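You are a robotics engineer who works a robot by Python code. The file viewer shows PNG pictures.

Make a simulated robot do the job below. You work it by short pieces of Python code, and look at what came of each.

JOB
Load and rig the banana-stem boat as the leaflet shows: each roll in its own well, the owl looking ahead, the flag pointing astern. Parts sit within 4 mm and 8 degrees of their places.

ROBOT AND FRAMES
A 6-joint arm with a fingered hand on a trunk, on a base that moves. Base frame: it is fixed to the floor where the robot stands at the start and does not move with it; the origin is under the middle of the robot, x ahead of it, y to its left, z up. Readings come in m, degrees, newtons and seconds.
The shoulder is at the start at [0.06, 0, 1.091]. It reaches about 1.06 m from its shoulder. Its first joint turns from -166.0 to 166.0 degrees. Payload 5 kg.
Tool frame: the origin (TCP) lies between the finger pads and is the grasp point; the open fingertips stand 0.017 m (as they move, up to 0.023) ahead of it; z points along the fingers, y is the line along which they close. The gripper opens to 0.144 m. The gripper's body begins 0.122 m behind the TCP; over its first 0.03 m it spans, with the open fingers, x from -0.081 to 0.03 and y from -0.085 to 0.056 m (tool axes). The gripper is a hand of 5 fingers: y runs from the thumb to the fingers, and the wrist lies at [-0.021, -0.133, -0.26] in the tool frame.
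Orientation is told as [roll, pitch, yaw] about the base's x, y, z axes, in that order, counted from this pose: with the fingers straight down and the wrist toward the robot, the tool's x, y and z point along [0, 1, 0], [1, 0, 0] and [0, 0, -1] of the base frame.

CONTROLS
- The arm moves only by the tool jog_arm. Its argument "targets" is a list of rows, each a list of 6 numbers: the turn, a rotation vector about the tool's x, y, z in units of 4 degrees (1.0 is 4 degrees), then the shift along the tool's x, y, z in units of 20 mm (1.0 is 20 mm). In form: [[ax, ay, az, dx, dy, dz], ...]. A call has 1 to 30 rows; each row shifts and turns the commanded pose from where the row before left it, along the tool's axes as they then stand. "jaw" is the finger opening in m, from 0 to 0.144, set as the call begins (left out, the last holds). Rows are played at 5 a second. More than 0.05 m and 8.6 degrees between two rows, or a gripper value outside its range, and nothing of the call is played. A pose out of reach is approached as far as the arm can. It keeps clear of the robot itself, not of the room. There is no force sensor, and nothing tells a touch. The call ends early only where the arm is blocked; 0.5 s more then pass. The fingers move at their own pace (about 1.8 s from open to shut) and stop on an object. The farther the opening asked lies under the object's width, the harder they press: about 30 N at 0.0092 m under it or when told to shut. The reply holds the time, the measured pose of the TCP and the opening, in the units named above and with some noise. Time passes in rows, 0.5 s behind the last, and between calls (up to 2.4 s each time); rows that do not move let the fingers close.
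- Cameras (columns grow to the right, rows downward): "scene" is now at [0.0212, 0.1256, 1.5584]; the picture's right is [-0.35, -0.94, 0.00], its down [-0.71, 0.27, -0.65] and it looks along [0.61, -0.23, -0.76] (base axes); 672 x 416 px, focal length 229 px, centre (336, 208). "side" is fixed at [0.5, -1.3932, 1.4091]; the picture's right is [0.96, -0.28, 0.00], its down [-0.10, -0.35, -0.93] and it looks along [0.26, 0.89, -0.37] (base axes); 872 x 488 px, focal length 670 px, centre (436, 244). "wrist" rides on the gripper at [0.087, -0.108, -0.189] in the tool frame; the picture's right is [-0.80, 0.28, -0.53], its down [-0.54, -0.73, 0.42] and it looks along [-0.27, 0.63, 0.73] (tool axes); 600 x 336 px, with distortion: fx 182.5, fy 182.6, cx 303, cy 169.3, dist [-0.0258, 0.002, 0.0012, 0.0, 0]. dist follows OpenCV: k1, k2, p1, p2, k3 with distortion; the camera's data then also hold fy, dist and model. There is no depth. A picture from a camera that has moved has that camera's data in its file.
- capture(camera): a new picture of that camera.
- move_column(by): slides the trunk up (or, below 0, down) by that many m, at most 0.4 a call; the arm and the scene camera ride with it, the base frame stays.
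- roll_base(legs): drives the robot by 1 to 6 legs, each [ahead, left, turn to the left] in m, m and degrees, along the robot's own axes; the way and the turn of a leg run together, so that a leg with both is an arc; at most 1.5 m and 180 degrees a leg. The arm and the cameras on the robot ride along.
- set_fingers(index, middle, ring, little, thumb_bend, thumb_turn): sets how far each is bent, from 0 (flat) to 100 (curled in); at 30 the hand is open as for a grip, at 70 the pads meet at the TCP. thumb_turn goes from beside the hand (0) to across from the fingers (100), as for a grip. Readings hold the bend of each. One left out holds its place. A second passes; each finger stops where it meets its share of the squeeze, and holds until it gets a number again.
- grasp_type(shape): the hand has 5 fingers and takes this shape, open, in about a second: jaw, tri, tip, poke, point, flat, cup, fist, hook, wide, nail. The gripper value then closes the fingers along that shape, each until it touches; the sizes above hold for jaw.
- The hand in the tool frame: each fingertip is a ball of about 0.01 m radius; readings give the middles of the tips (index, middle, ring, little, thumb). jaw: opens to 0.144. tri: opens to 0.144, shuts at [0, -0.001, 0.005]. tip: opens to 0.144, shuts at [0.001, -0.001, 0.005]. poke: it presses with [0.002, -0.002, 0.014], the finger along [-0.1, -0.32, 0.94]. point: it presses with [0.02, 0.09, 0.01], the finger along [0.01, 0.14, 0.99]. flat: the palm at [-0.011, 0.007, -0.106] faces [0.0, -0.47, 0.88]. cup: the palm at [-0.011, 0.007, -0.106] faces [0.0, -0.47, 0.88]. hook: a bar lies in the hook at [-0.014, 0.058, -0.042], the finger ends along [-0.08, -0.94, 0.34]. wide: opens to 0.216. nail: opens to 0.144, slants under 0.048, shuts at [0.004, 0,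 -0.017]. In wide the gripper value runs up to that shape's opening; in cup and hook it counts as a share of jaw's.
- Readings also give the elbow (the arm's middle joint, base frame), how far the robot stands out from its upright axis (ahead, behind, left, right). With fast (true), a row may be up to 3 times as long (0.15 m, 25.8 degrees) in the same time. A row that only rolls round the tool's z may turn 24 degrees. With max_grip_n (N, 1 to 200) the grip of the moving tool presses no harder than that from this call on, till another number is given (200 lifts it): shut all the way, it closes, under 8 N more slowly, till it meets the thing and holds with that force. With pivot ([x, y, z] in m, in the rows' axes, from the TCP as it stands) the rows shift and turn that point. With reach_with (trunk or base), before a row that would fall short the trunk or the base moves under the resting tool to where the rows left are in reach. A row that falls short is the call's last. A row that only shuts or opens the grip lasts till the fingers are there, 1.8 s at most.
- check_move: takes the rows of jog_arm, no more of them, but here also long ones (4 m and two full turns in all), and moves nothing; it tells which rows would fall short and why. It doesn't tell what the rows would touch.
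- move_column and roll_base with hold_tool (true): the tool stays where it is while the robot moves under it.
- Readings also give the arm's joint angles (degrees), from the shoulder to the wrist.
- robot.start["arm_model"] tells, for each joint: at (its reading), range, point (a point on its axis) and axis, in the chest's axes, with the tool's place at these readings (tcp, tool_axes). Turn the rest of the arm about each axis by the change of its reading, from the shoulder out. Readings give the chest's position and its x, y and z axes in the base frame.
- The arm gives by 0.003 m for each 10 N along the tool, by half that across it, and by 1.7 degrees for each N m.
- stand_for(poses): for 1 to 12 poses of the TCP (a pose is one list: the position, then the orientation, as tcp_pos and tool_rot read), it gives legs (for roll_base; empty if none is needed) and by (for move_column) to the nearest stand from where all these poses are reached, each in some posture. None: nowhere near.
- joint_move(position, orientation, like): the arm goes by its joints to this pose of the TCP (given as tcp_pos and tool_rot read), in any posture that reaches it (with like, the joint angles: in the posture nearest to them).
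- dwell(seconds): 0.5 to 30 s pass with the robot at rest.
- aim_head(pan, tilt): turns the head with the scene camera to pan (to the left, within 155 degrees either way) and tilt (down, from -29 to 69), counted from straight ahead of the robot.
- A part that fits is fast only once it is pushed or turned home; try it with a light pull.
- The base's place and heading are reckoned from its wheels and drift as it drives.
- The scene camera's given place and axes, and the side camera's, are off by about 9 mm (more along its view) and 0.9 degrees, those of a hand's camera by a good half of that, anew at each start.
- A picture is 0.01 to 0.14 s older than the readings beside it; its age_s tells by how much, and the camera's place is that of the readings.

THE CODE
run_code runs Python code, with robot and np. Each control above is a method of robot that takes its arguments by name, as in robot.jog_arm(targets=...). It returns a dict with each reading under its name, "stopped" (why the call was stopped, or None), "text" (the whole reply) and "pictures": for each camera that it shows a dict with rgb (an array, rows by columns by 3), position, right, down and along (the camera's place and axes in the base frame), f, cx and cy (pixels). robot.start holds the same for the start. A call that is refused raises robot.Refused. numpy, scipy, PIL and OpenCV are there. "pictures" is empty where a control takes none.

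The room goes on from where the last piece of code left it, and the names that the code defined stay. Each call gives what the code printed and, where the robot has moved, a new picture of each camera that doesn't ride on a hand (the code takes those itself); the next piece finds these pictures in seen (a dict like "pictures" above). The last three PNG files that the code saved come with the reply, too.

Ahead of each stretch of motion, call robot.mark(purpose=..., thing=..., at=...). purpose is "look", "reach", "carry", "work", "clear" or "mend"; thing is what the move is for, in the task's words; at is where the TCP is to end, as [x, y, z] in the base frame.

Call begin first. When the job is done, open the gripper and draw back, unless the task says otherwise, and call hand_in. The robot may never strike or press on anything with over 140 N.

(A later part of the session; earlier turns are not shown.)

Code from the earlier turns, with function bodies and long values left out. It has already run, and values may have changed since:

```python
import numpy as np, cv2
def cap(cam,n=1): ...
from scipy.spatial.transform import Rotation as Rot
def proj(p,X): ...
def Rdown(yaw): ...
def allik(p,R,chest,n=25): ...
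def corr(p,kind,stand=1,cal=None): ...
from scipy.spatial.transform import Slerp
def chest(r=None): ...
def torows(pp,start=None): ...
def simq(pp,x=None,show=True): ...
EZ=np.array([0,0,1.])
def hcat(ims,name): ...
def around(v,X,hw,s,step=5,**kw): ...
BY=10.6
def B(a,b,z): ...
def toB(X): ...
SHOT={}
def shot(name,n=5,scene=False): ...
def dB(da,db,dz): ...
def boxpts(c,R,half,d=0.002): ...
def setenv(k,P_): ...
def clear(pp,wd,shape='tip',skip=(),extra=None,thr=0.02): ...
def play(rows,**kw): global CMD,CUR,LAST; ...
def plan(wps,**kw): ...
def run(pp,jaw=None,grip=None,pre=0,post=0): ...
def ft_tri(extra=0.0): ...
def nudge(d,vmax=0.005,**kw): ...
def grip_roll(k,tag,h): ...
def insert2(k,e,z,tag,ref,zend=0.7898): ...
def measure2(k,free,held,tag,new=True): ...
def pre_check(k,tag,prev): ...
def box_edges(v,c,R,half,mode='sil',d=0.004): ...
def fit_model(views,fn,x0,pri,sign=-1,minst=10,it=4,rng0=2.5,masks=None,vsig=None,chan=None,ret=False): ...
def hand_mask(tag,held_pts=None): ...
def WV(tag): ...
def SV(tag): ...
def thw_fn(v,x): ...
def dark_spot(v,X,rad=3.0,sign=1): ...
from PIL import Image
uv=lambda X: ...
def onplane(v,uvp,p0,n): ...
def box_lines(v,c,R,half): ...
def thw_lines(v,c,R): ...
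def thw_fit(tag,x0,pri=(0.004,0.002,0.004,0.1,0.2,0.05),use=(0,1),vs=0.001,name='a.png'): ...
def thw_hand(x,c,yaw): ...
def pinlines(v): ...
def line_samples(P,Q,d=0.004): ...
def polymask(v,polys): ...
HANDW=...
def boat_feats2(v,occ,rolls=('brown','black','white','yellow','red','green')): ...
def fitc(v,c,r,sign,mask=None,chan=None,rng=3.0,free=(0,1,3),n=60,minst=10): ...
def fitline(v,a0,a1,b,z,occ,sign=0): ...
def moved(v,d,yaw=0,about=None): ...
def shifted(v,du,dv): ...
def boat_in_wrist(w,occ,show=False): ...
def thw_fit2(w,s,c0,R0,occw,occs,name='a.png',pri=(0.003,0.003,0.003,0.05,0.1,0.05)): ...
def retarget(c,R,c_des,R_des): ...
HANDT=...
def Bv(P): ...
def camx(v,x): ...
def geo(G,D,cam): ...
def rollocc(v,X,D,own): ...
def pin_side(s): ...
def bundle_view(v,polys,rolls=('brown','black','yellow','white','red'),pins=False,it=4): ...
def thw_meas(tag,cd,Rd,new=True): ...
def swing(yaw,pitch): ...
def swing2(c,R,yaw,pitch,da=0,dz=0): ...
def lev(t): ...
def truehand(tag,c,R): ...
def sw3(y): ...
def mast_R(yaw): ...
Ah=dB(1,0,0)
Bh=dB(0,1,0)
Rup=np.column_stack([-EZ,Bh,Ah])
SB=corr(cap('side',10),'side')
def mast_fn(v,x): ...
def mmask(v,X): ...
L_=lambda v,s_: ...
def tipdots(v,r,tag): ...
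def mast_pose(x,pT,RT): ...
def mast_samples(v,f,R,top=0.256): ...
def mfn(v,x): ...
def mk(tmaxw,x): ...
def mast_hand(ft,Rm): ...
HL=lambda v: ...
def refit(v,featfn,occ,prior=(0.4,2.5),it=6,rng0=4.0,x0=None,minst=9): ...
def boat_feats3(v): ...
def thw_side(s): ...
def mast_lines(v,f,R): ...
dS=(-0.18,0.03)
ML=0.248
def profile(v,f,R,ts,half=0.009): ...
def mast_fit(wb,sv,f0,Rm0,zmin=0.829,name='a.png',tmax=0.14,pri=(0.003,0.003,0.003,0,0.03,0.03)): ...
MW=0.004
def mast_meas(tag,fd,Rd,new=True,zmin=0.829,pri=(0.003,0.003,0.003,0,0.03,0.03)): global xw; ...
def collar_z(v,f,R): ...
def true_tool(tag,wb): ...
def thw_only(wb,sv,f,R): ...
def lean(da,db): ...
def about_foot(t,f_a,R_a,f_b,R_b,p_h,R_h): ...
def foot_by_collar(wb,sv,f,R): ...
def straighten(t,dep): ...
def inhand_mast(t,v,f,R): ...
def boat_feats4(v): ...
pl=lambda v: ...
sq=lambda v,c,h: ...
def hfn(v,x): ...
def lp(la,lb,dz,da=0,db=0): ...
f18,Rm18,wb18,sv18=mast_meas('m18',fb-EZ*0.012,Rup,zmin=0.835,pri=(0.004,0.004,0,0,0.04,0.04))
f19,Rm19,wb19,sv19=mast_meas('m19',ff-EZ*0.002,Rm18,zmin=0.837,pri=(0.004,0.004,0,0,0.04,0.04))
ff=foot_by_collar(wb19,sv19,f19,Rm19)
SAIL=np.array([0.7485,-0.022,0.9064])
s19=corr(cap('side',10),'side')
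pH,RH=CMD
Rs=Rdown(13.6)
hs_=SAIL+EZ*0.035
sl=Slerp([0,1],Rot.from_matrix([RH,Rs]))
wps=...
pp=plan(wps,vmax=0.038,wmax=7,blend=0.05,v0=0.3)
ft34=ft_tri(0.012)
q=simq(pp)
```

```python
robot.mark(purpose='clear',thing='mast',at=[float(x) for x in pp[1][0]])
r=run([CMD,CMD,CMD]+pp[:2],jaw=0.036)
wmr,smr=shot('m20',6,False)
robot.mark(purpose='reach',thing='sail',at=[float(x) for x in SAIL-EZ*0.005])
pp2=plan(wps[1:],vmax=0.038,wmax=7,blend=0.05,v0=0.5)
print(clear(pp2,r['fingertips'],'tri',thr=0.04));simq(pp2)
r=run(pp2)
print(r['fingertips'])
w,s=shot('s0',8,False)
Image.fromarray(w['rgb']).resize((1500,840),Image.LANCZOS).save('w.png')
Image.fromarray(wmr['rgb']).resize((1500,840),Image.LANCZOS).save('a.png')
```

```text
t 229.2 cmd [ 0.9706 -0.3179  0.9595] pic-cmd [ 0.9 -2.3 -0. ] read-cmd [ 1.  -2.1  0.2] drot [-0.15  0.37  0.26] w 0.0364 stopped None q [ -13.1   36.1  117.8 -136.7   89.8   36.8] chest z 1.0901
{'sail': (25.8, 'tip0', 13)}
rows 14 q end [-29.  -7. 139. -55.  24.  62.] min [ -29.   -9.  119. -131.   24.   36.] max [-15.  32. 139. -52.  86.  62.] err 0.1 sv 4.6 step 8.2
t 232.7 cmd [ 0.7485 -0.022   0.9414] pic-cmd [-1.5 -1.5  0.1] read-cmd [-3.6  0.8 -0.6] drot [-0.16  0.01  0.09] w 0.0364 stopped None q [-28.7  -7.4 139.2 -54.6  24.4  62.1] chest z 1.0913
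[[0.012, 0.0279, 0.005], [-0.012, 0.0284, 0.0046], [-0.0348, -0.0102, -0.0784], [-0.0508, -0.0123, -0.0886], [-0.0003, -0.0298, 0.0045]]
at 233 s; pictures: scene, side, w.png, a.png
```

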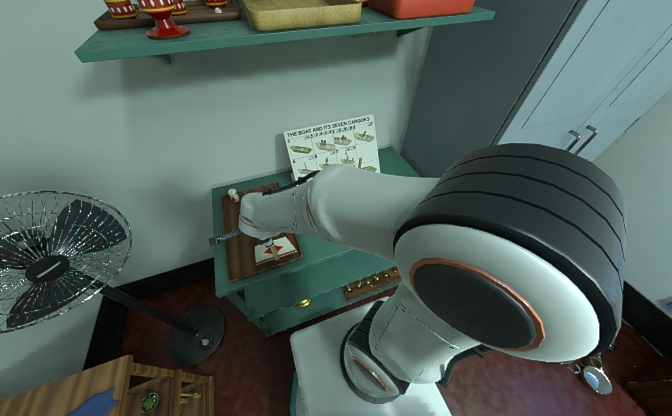

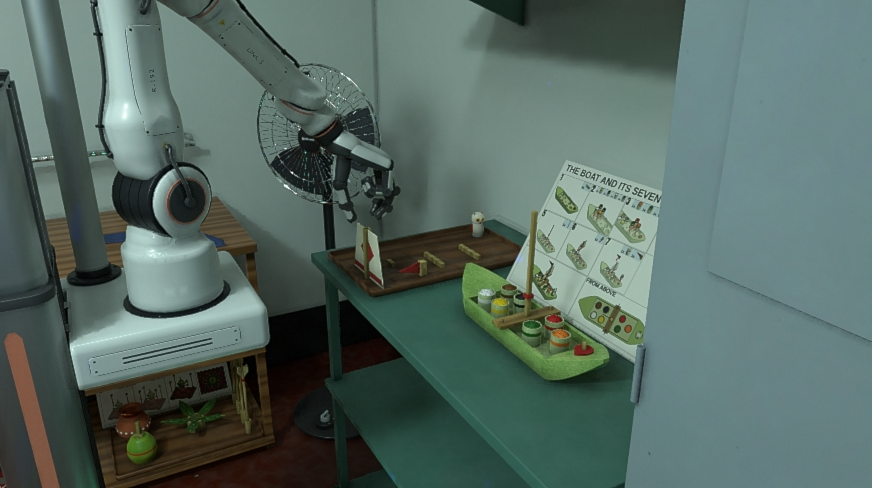

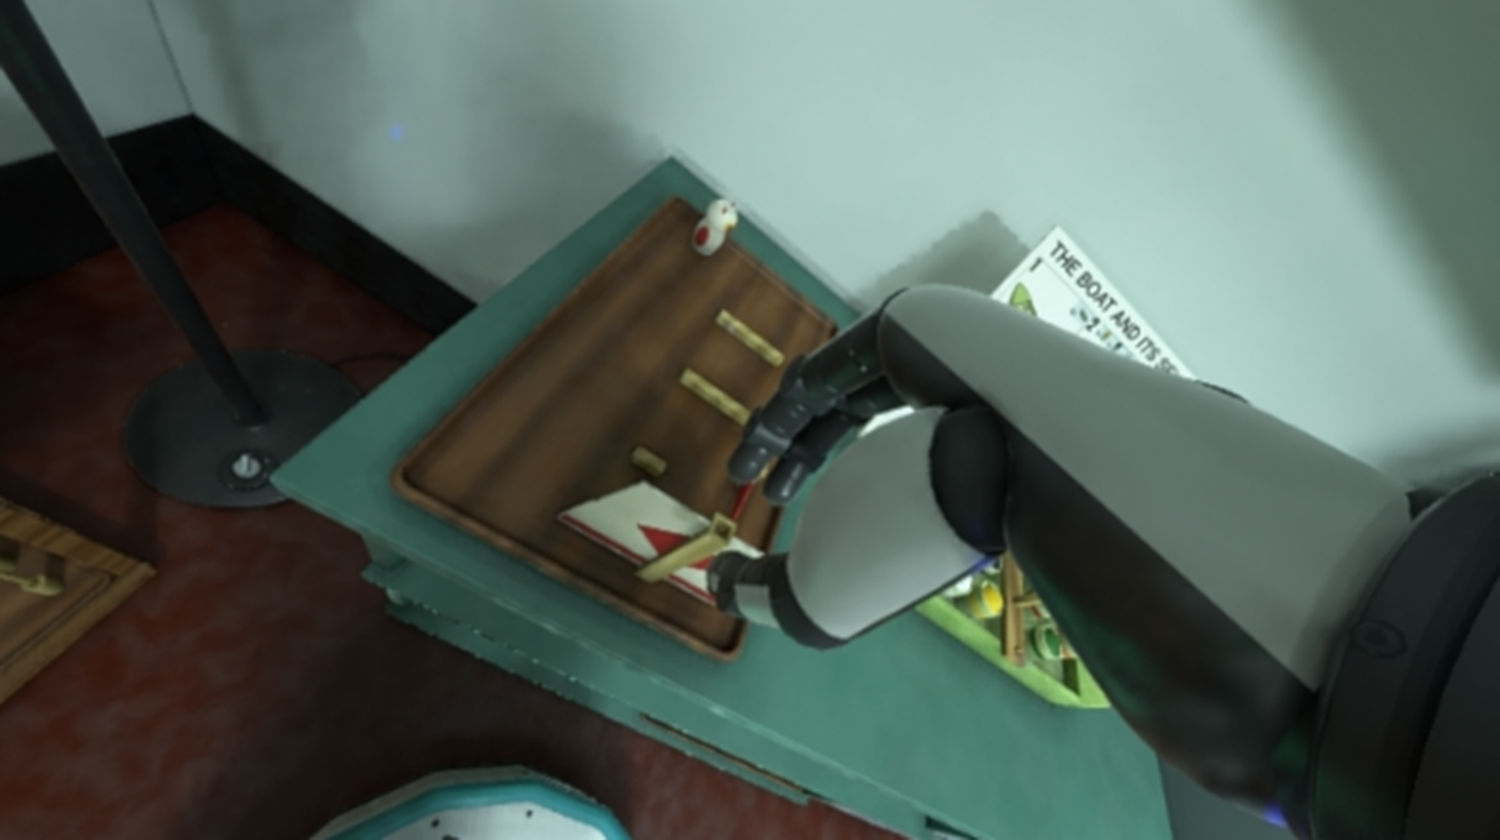

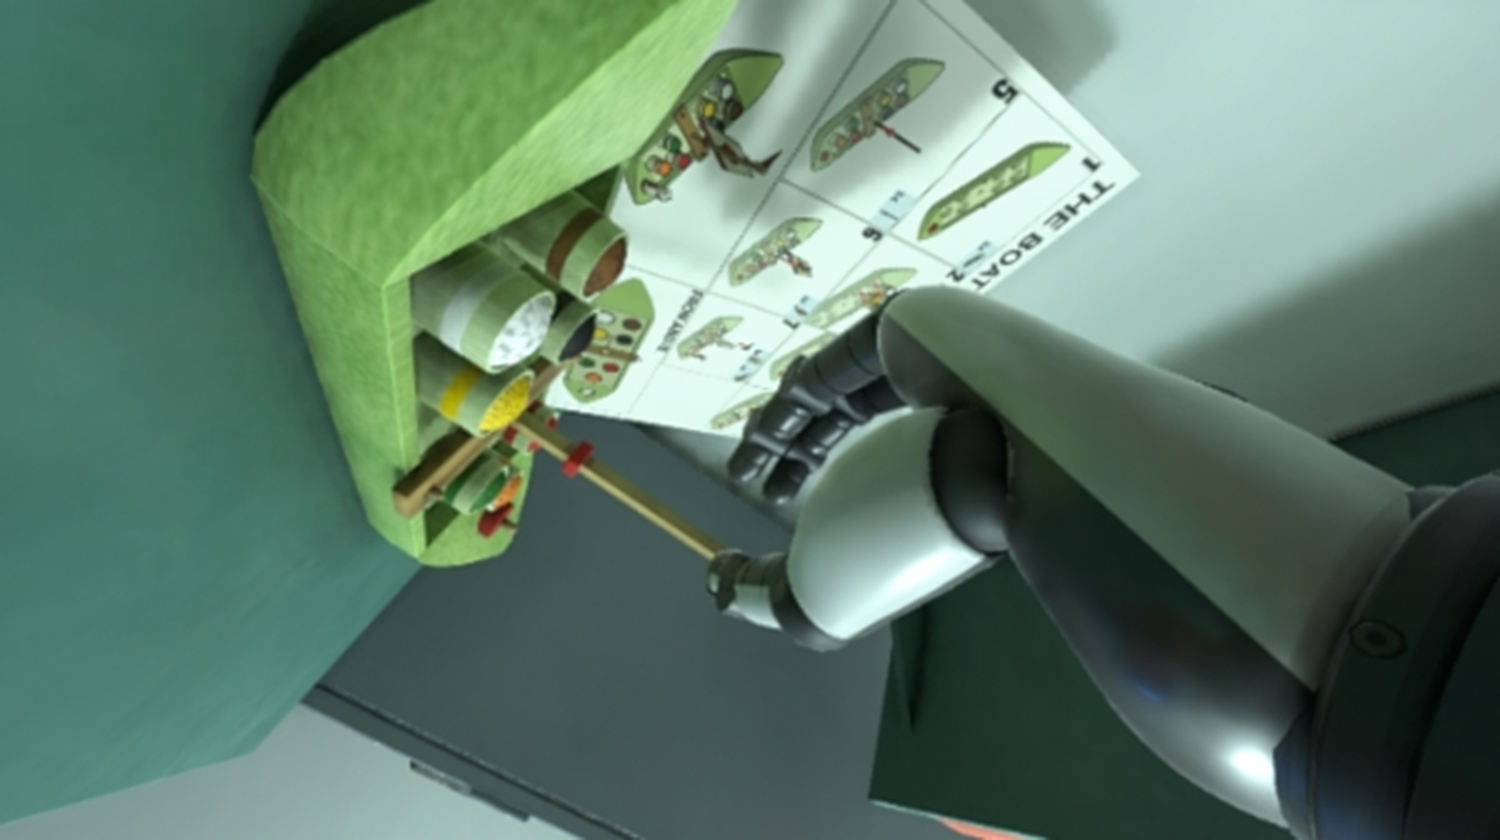

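```python
import inspect
w=WV('s0');s=SV('s0')
Image.fromarray(w['rgb'].astype(np.uint8)).resize((1500,840),Image.BICUBIC).save('a.png')
Image.fromarray(s['rgb'].astype(np.uint8)).resize((1744,976),Image.BICUBIC).save('b.png')
Rs=np.c_[[np.cos(np.radians(13.6)),np.sin(np.radians(13.6)),0],[-np.sin(np.radians(13.6)),np.cos(np.radians(13.6)),0],EZ]
hcat([around(w,SAIL,25,16,step=0,gamma=0.8),around(s,SAIL-[0,0,0.05],55,8,step=0)],'c.png')
```

```text
at 233 s; pictures: a.png, b.png, c.png
```

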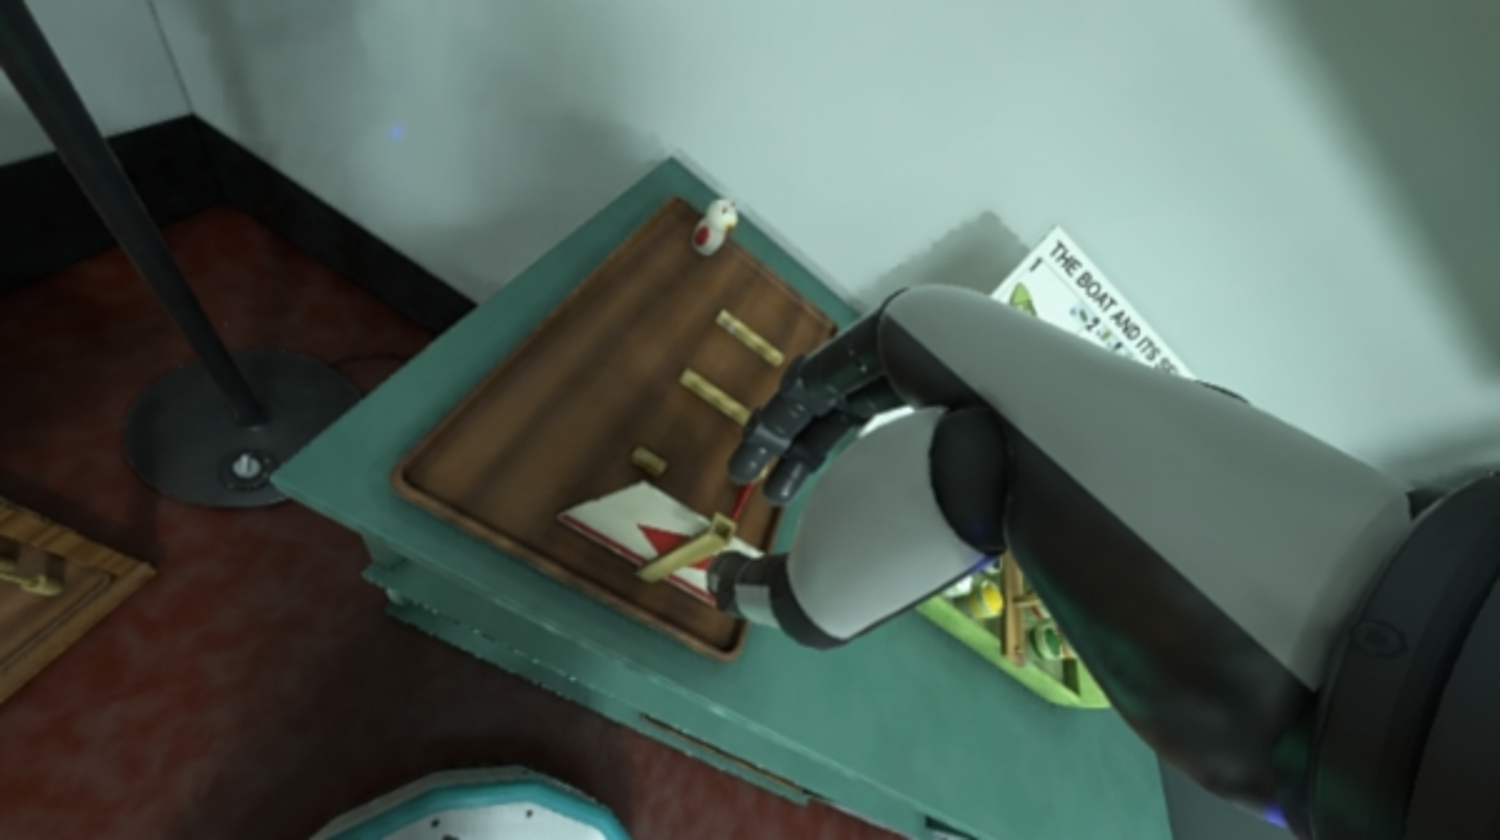

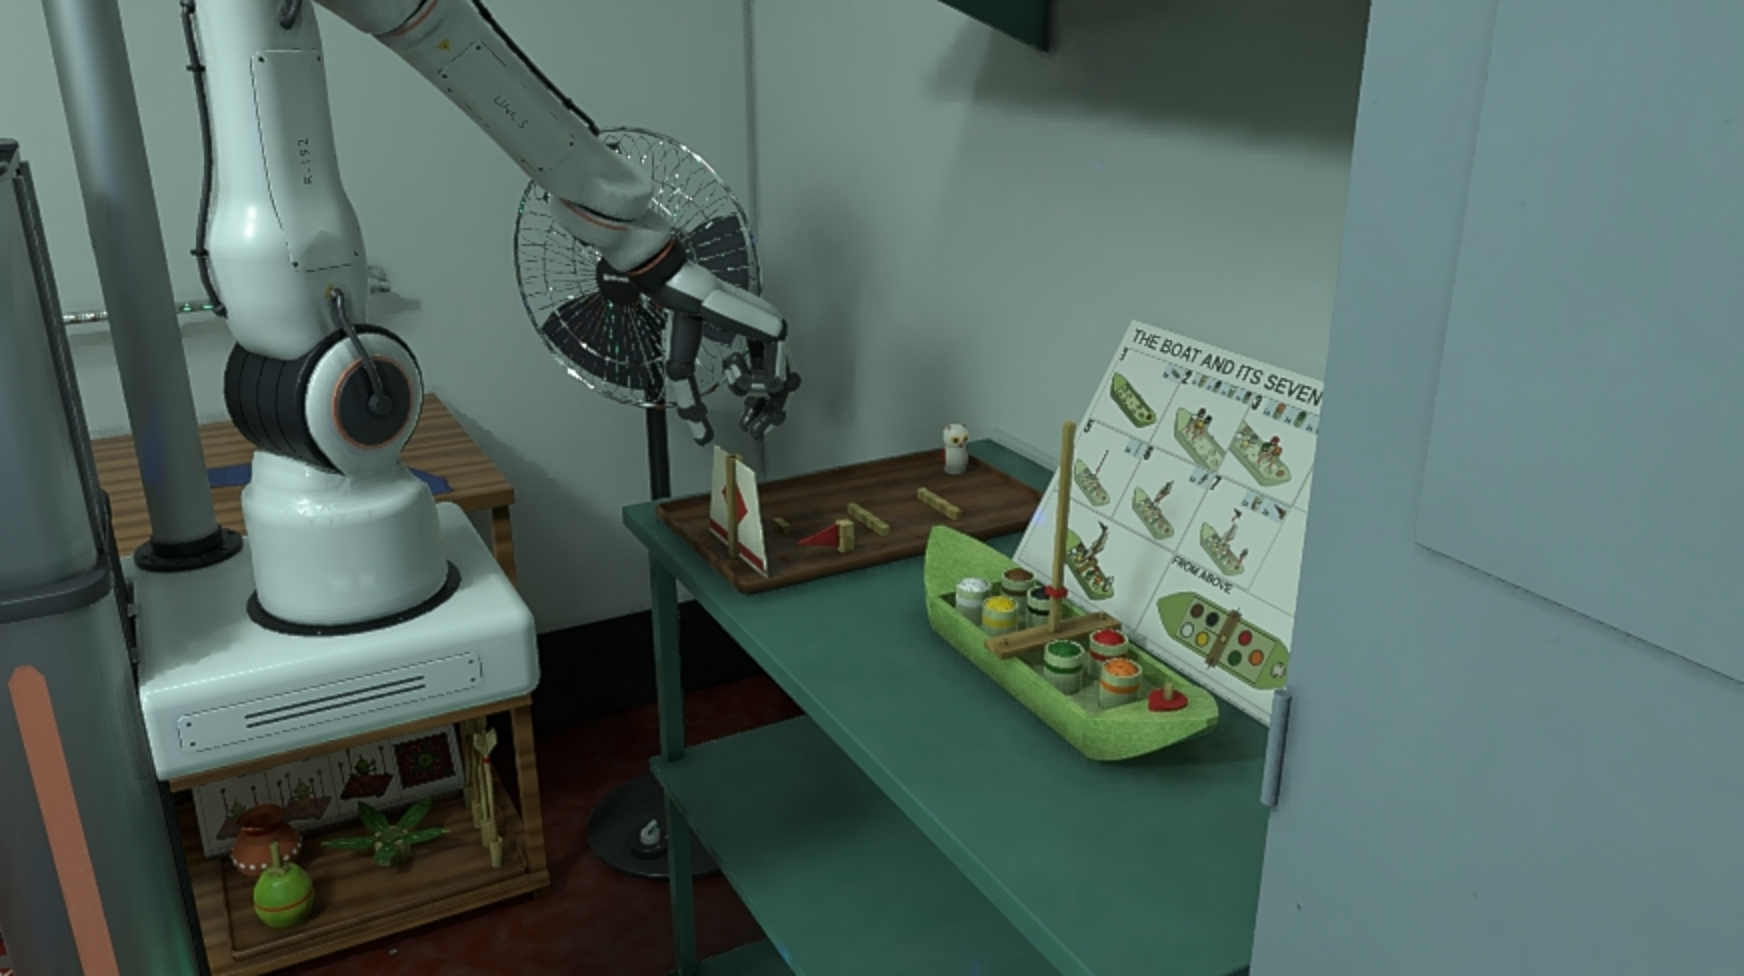

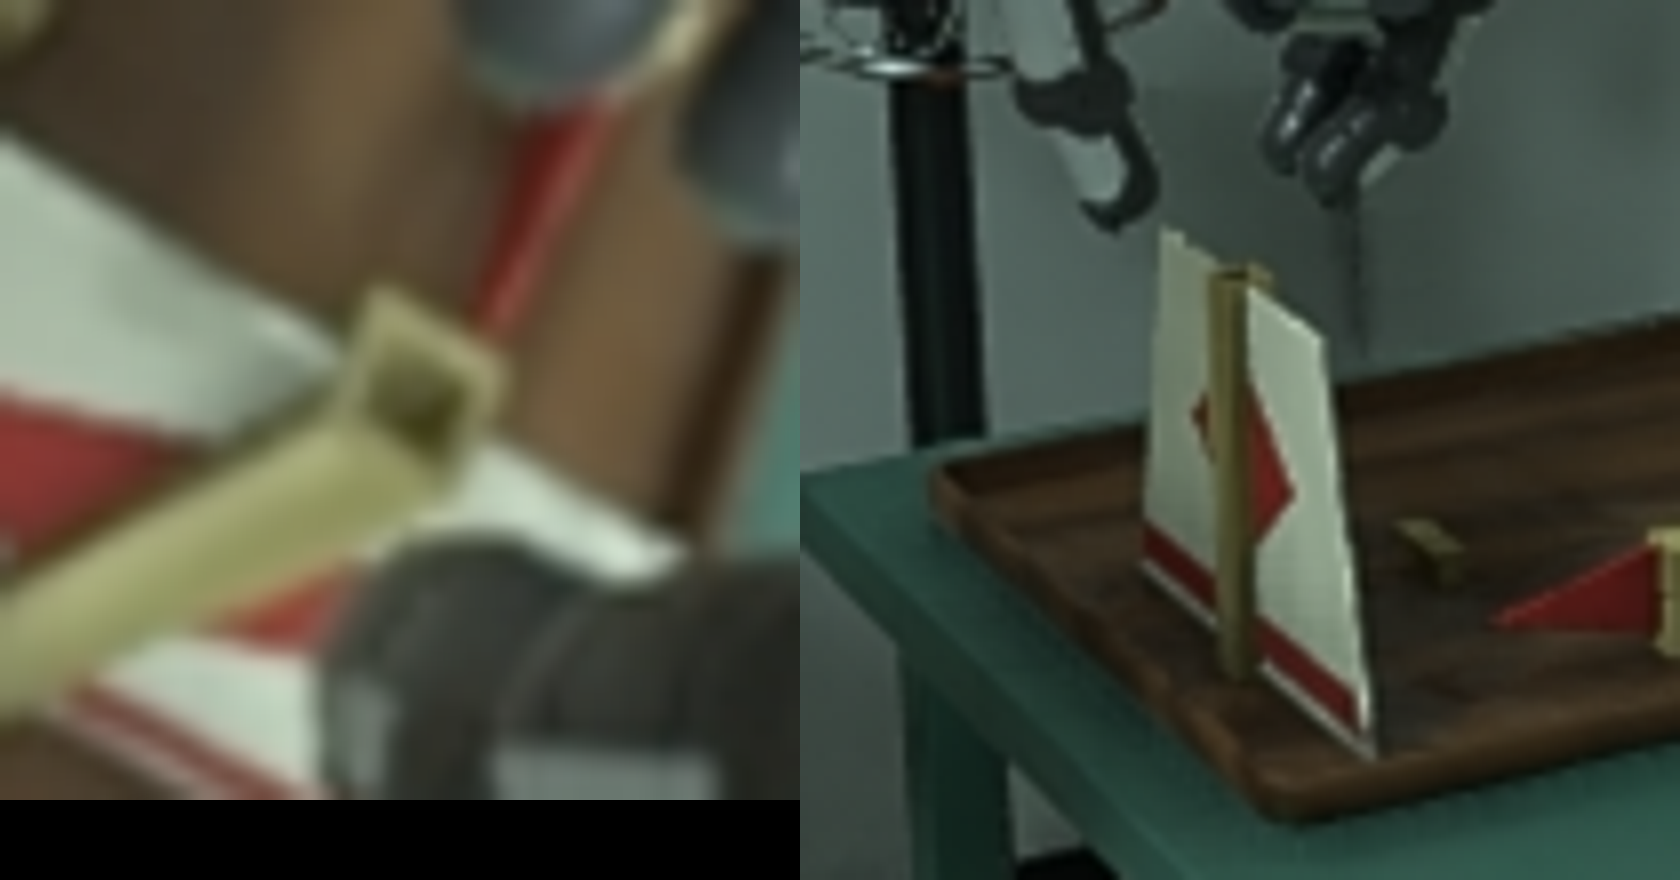

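```python
w=WV('s0');s=SV('s0')
def sail_R(yaw,ta=0,tb=0):
    return Rot.from_rotvec([ta,tb,0]).as_matrix()@Rot.from_euler('z',yaw).as_matrix()
# sail frame: x normal to sheet, y along sheet, z up; origin sleeve top centre
SL=0.1186
def sail_lines(v,c,R,hw=0.0068,wt=0.052,wb=0.078,zt=-0.003,zb=-SL+0.001,hole=0.0045):
    L=box_lines(v,c-R[:,2]*SL/2,R,(hw,hw,SL/2))
    for sg in(-1,1):
        L.append(proj(v,c+np.array([[0,sg*hw,zt],[0,sg*wt,zt],[0,sg*(wt+wb)/2,(zt+zb)/2],[0,sg*wb,zb],[0,sg*hw,zb]])@R.T))
    L.append(proj(v,c+np.array([[hole,hole,0],[hole,-hole,0],[-hole,-hole,0],[-hole,hole,0],[hole,hole,0]])@R.T))
    return L
Rs=sail_R(np.radians(13.6))
hcat([around(w,SAIL-[0,0,0.04],50,10,step=10,gamma=0.8,lines=sail_lines(w,SAIL,Rs)),around(s,SAIL-[0,0,0.06],45,10,step=10,lines=sail_lines(s,SAIL,Rs))],'c.png')
print([k for k in SHOT])
```

```text
['br_pre', 'br_grip', 'br_hov', 'br_hov2', 'br_low', 'br_fallen', 'rec1', 'rec2', 'rec3', 'rec4', 'rec5', 'rec6', 'rec7', 'rec8', 'rec9', 'br2_pre', 'br2_grip', 'br2_hov', 'br2_low', 'br2_in1', 'br2_in2', 'bk_pre', 'bk_grip', 'bk_hov', 'bk_in', 'ye_pre', 'ye_grip', 'ye_hov', 'ye_in1', 'ye_in', 'wh_pre', 'wh_grip', 'wh_hov', 'wh_in1', 'wh_in', 'rd_pre', 'rd_grip', 'rd_hov', 'rd_in', 'or_pre', 'or_grip', 'or_hov', 'or_in1', 'or_in', 'gr_pre', 'gr_grip', 'gr_hov', 'gr_in1', 'gr_in', 'tw0', 'tw1', 'tw2', 'tw3', 'tw4', 'tw5', 'tw6', 'tw7', 'tw8', 'tw9', 'tw10', 'tw11', 'tw12', 'tw13', 'tw14', 'tw15', 'tw16', 'tw17', 'm0', 'm1', 'm2', 'm3', 'm4', 'm5', 'm6', 'm7', 'm8', 'm9', 'm10', 'm11', 'm12', 'm13', 'm14', 'm15', 'm16', 'm17', 'm18', 'm19', 'm20', 's0']
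at 233 s; pictures: c.png
```

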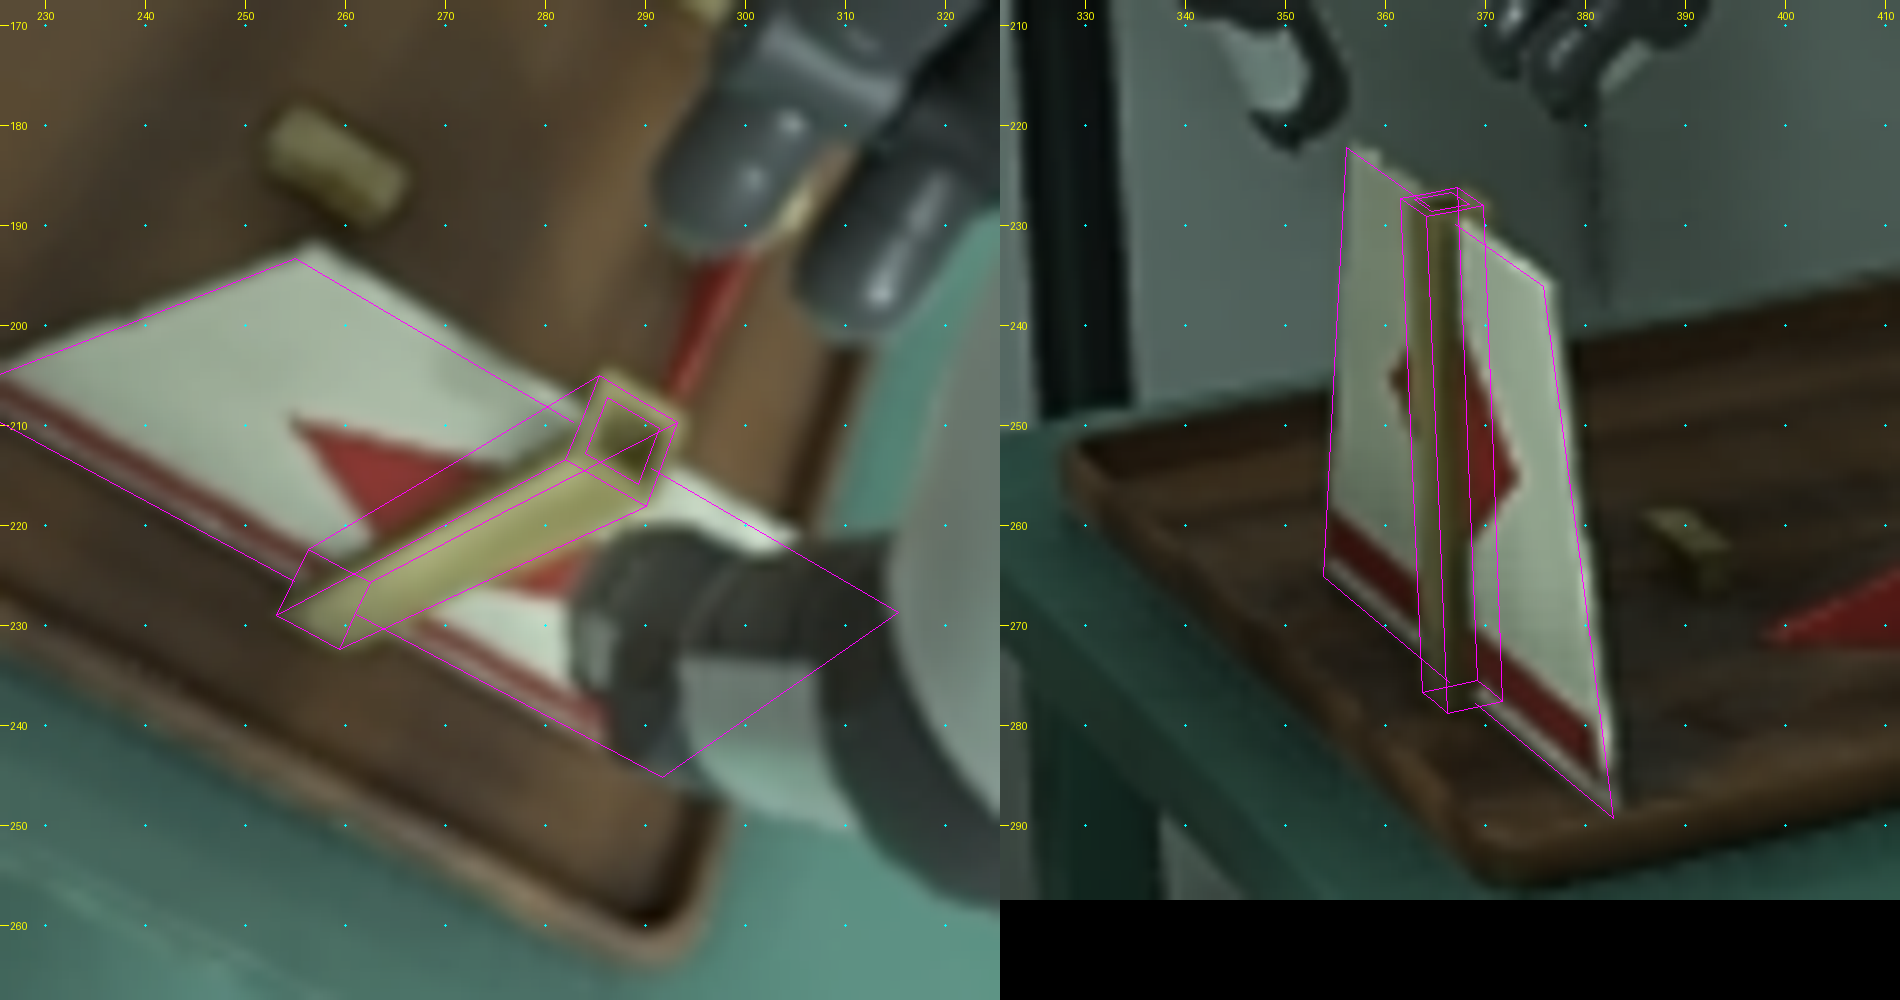

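```python
def sail_edges(v,c,R,hw,th,wt,wb,zt,zb,d=0.004,hole=None):
    """visible silhouette samples of sleeve and sheet"""
    cam=R.T@(v['position']-c);sx=np.sign(cam[0])
    X,T=box_edges(v,c-R[:,2]*SL/2,R,(hw,hw,SL/2),'sil',0.0025)
    L=(X-c)@R
    # hidden by the sheet?
    def hid(L):
        t=(0-cam[0])/(L[:,0]-cam[0]+1e-12);P=cam+t[:,None]*(L-cam)
        half=wt+(wb-wt)*(P[:,2]-zt)/(zb-zt)
        return (t<0.999)&(t>0)&(np.abs(P[:,1])<half+0.002)&(P[:,2]<zt+0.003)&(P[:,2]>zb-0.002)
    return X,T,hid
def sail_fn(x0):
    cache={}
    def fn(v,x):
        c=x[:3];R=sail_R(x[3],x[4],x[5]);hw,th,wt,wb,zt,zb=x[6:12]
        X,T,hid=sail_edges(v,c,R,hw,th,wt,wb,zt,zb)
        key=id(v)
        if key not in cache or len(cache[key])!=len(X):cache[key]=~hid((X-c)@R)
        k=cache[key];Xs=[X[k]];Ts=[T[k]]
        cam=R.T@(v['position']-c)
        for sg in(-1,1):
            P=[np.array(p) for p in[[0,sg*0.016,zt],[0,sg*wt,zt],[0,sg*wb,zb],[0,sg*0.016,zb]]]
            for i,n in zip(range(3),(10,24,14)):
                a,b=P[i],P[i+1];t=(b-a)/np.linalg.norm(b-a);out=np.array([0,t[2],-t[1]]);mid=(a+b)/2
                if out@(mid-np.array([0,0,-0.06]))<0:out=-out
                side=np.sign(cam[0])*(-1 if out@(cam-mid)>0 else 1)
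                tt=(np.arange(n)+.5)/n*0.9+0.05
                Xs.append(c+(a+tt[:,None]*(b-a)+[side*th,0,0])@R.T);Ts.append(np.tile(R@t,(n,1)))
        return np.vstack(Xs),np.vstack(Ts)
    return fn
x0=np.r_[SAIL,np.radians(13.6),0,0,0.0072,0.0015,0.052,0.078,-0.003,-0.117]
print(HANDT,HANDW)
```

```text
[[(284, 175), (295, 150), (320, 125), (352, 108), (380, 105), (600, 180), (600, 336), (400, 336), (400, 228), (345, 262), (318, 262), (300, 248), (276, 240), (270, 215), (278, 195)]] [[(300, 186), (312, 163), (326, 140), (352, 120), (372, 110), (600, 180), (600, 336), (400, 336), (400, 228), (345, 275), (322, 274), (312, 265), (292, 260), (281, 252), (282, 238), (289, 228), (289, 214), (296, 206), (306, 206), (313, 216), (313, 230), (317, 230), (322, 200), (326, 190), (327, 182), (320, 182), (316, 194), (307, 197)]]
at 233 s; pictures: none, as the robot has not moved
```

```python
HANDS0=[[(288,180),(300,160),(330,120),(600,120),(600,336),(300,270),(285,248),(280,235),(281,222),(288,218),(307,219),(312,204),(304,202),(303,195),(290,195)]]
ss=shifted(s,*dS)
xs,sh=fit_model([w,ss],sail_fn(x0),x0,[0.003,0.003,0.002,0.03,0.003,0.003,0.001,0.0007,0.003,0.003,0.002,0.002],sign=0,minst=9,it=6,rng0=2,masks=[polymask(w,HANDS0),None],vsig=[0.0001,0.001])
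print(np.degrees(xs[3:6]))
Rs=sail_R(*xs[3:6]);kw=dict(hw=xs[6],wt=xs[8],wb=xs[9],zt=xs[10],zb=xs[11])
hcat([around(w,SAIL-[0,0,0.02],30,16,step=10,gamma=0.8,lines=sail_lines(w,xs[:3],Rs,**kw)),around(ss,SAIL-[0,0,0.06],45,10,step=10,lines=sail_lines(ss,xs[:3]+sh[1],Rs,**kw))],'c.png')
w20=WV('m20');s20=shifted(SV('m20'),*dS)
Image.fromarray(w20['rgb'].astype(np.uint8)).resize((1500,840),Image.BICUBIC).save('a.png')
```

```text
fit [ 0.7497 -0.023   0.9069  0.2236 -0.0007  0.0028  0.007   0.0011  0.0513  0.079  -0.0024 -0.1165] sd [0.0004 0.0003 0.0008 0.0024 0.0024 0.0022 0.0001 0.0002 0.0004 0.0006 0.0005 0.0006] n [106, 152] res 0.1 view shifts [[-0.0, -0.0, -0.0], [0.6, -0.1, 0.1]]
[12.8099 -0.0415  0.1612]
at 233 s; pictures: c.png, a.png
```

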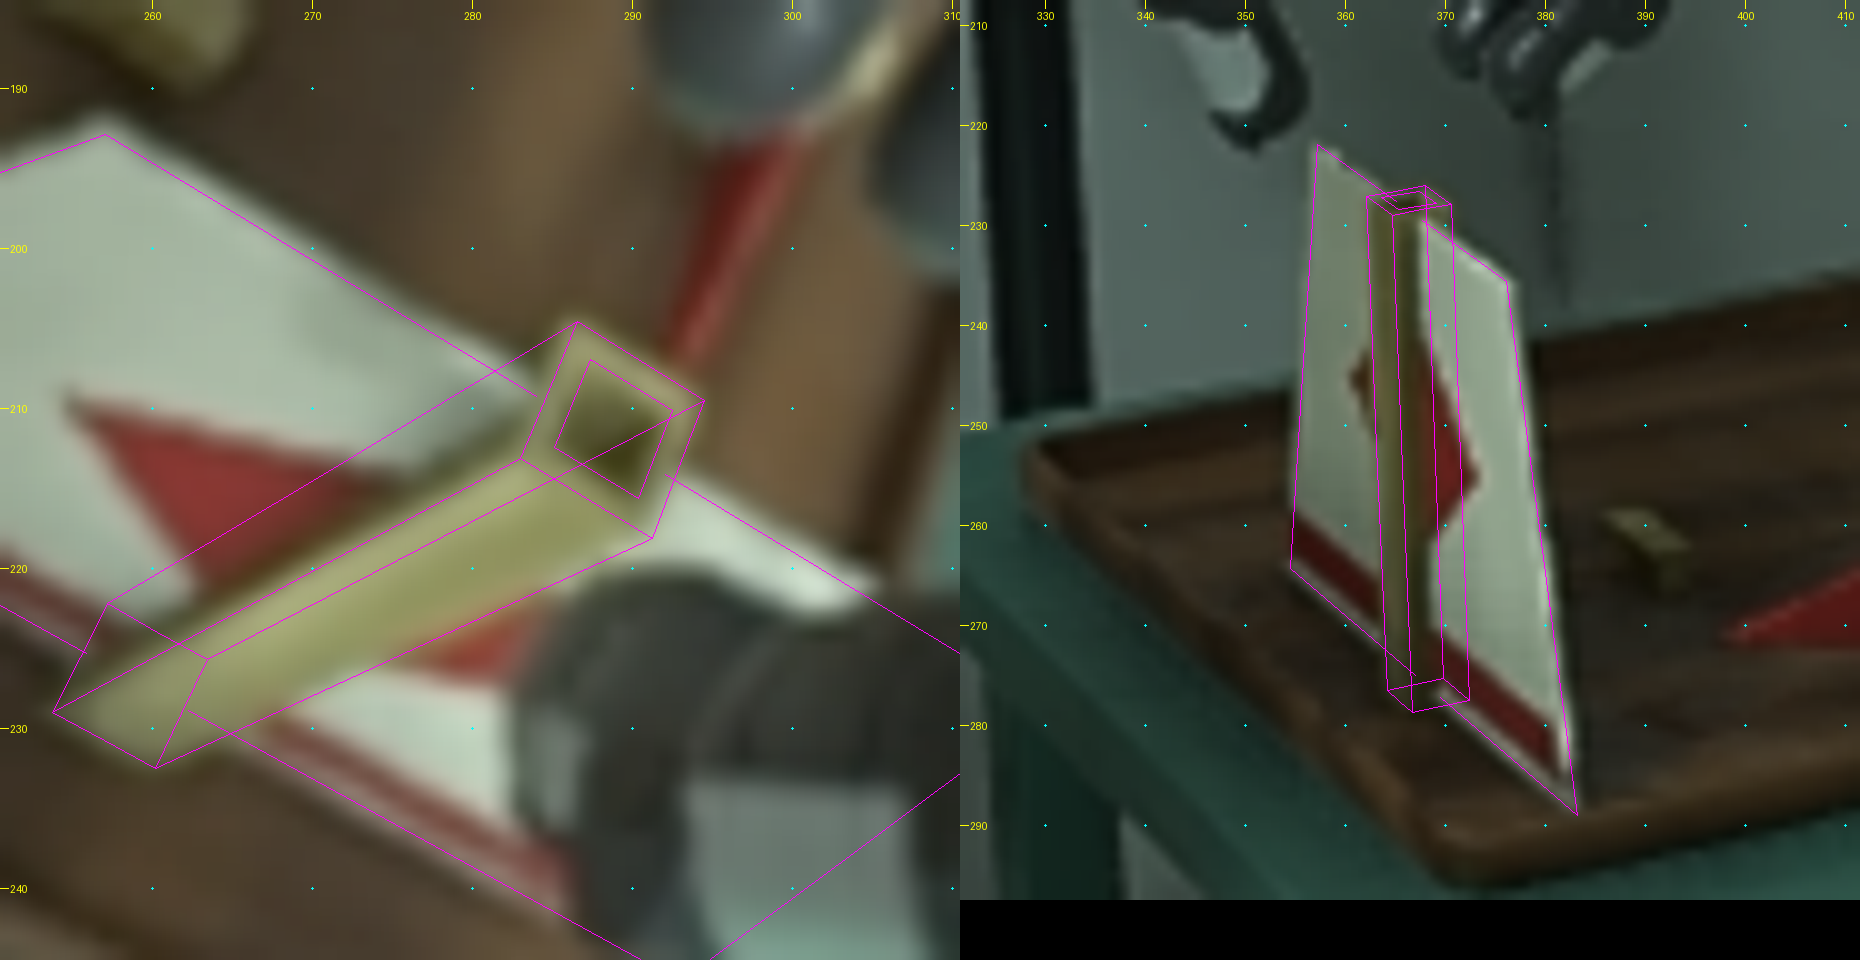

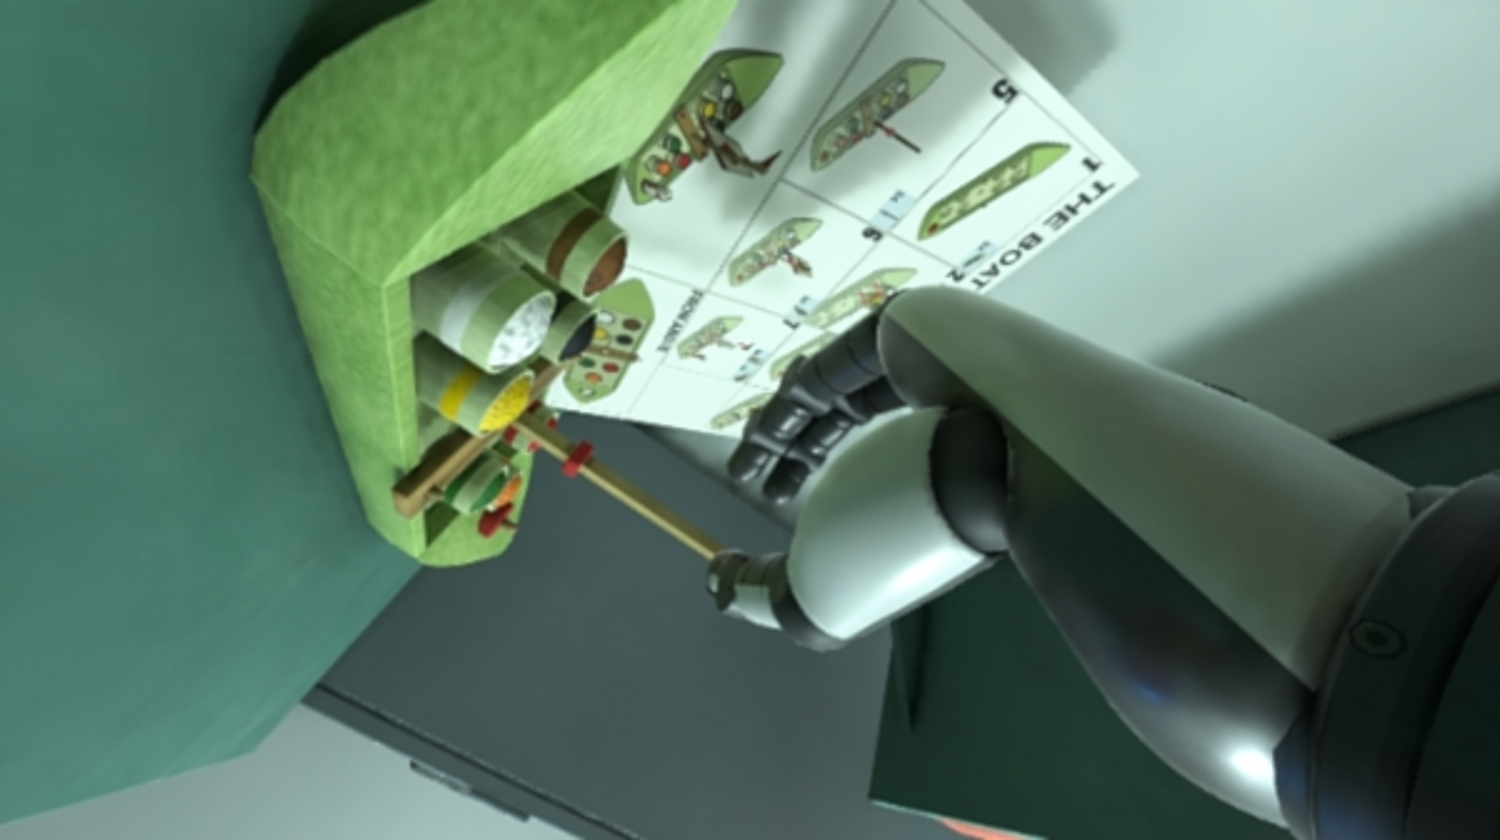

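```python
wb20,xc20,_=refit(w20,boat_feats3,polymask(w20,HANDT))
f0=B(0.0004,-0.0006,0.7855);Rup=np.c_[-EZ,Bh,Ah] if np.array(Rup).shape!=(3,3) else Rup
print(Rup,ML,MW)
fM,RM=mast_fit(wb20,s20,f0,Rup,name='a.png',tmax=0.16,pri=(0.002,0.002,0.0003,0,0.03,0.03))
print('top',toB(fM-RM[:,0]*ML)*1000)
fM2,RM2=mast_fit(wb20,ss,f0,Rup,name='b.png',tmax=0.16,pri=(0.002,0.002,0.0003,0,0.03,0.03))
print('top',toB(fM2-RM2[:,0]*ML)*1000)
ims=[]
for t in['m18','m19','m20','s0']:
    v=shifted(SV(t),*dS);ims.append(around(v,B(0,0,1.02),14,16,step=5,lines=mast_lines(v,fM2,RM2)))
hcat(ims,'c.png')
```

```text
  view corr [ 0.1   0.    0.07  1.   -2.08 -1.42] [10, 24, 9, 19, 13, 16, 18, 16, 15, 112] 0.21
[[-0.      0.9832  0.1823]
 [-0.      0.1823 -0.9832]
 [-1.      0.      0.    ]] 0.248 0.004
  fit [-0.001  -0.0014  0.      0.     -0.0022 -0.0278] sd [0.0003 0.0004 0.0003 0.0031 0.0022] n [50, 121] res 0.18 view shifts [[-0.0, -0.0, 0.0], [0.0, -0.0, -0.0]]
  foot [  1.56  -1.84 785.5 ] lean a,b deg [-0.13  1.59] axis at thwart [  1.47  -0.67 827.7 ] at floor [  1.53  -1.4  801.4 ]
top [   1.0191    5.0605 1033.4042]
  fit [-0.001  -0.0014  0.      0.     -0.0016 -0.0284] sd [0.0003 0.0004 0.0003 0.0032 0.0022] n [50, 140] res 0.16 view shifts [[-0.0, -0.0, 0.0], [0.0, 0.0, -0.0]]
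  foot [  1.62  -1.83 785.5 ] lean a,b deg [-0.09  1.63] axis at thwart [  1.55  -0.63 827.7 ] at floor [  1.59  -1.37 801.4 ]
top [   1.2269    5.2192 1033.4004]
at 233 s; pictures: a.png, b.png, c.png
```

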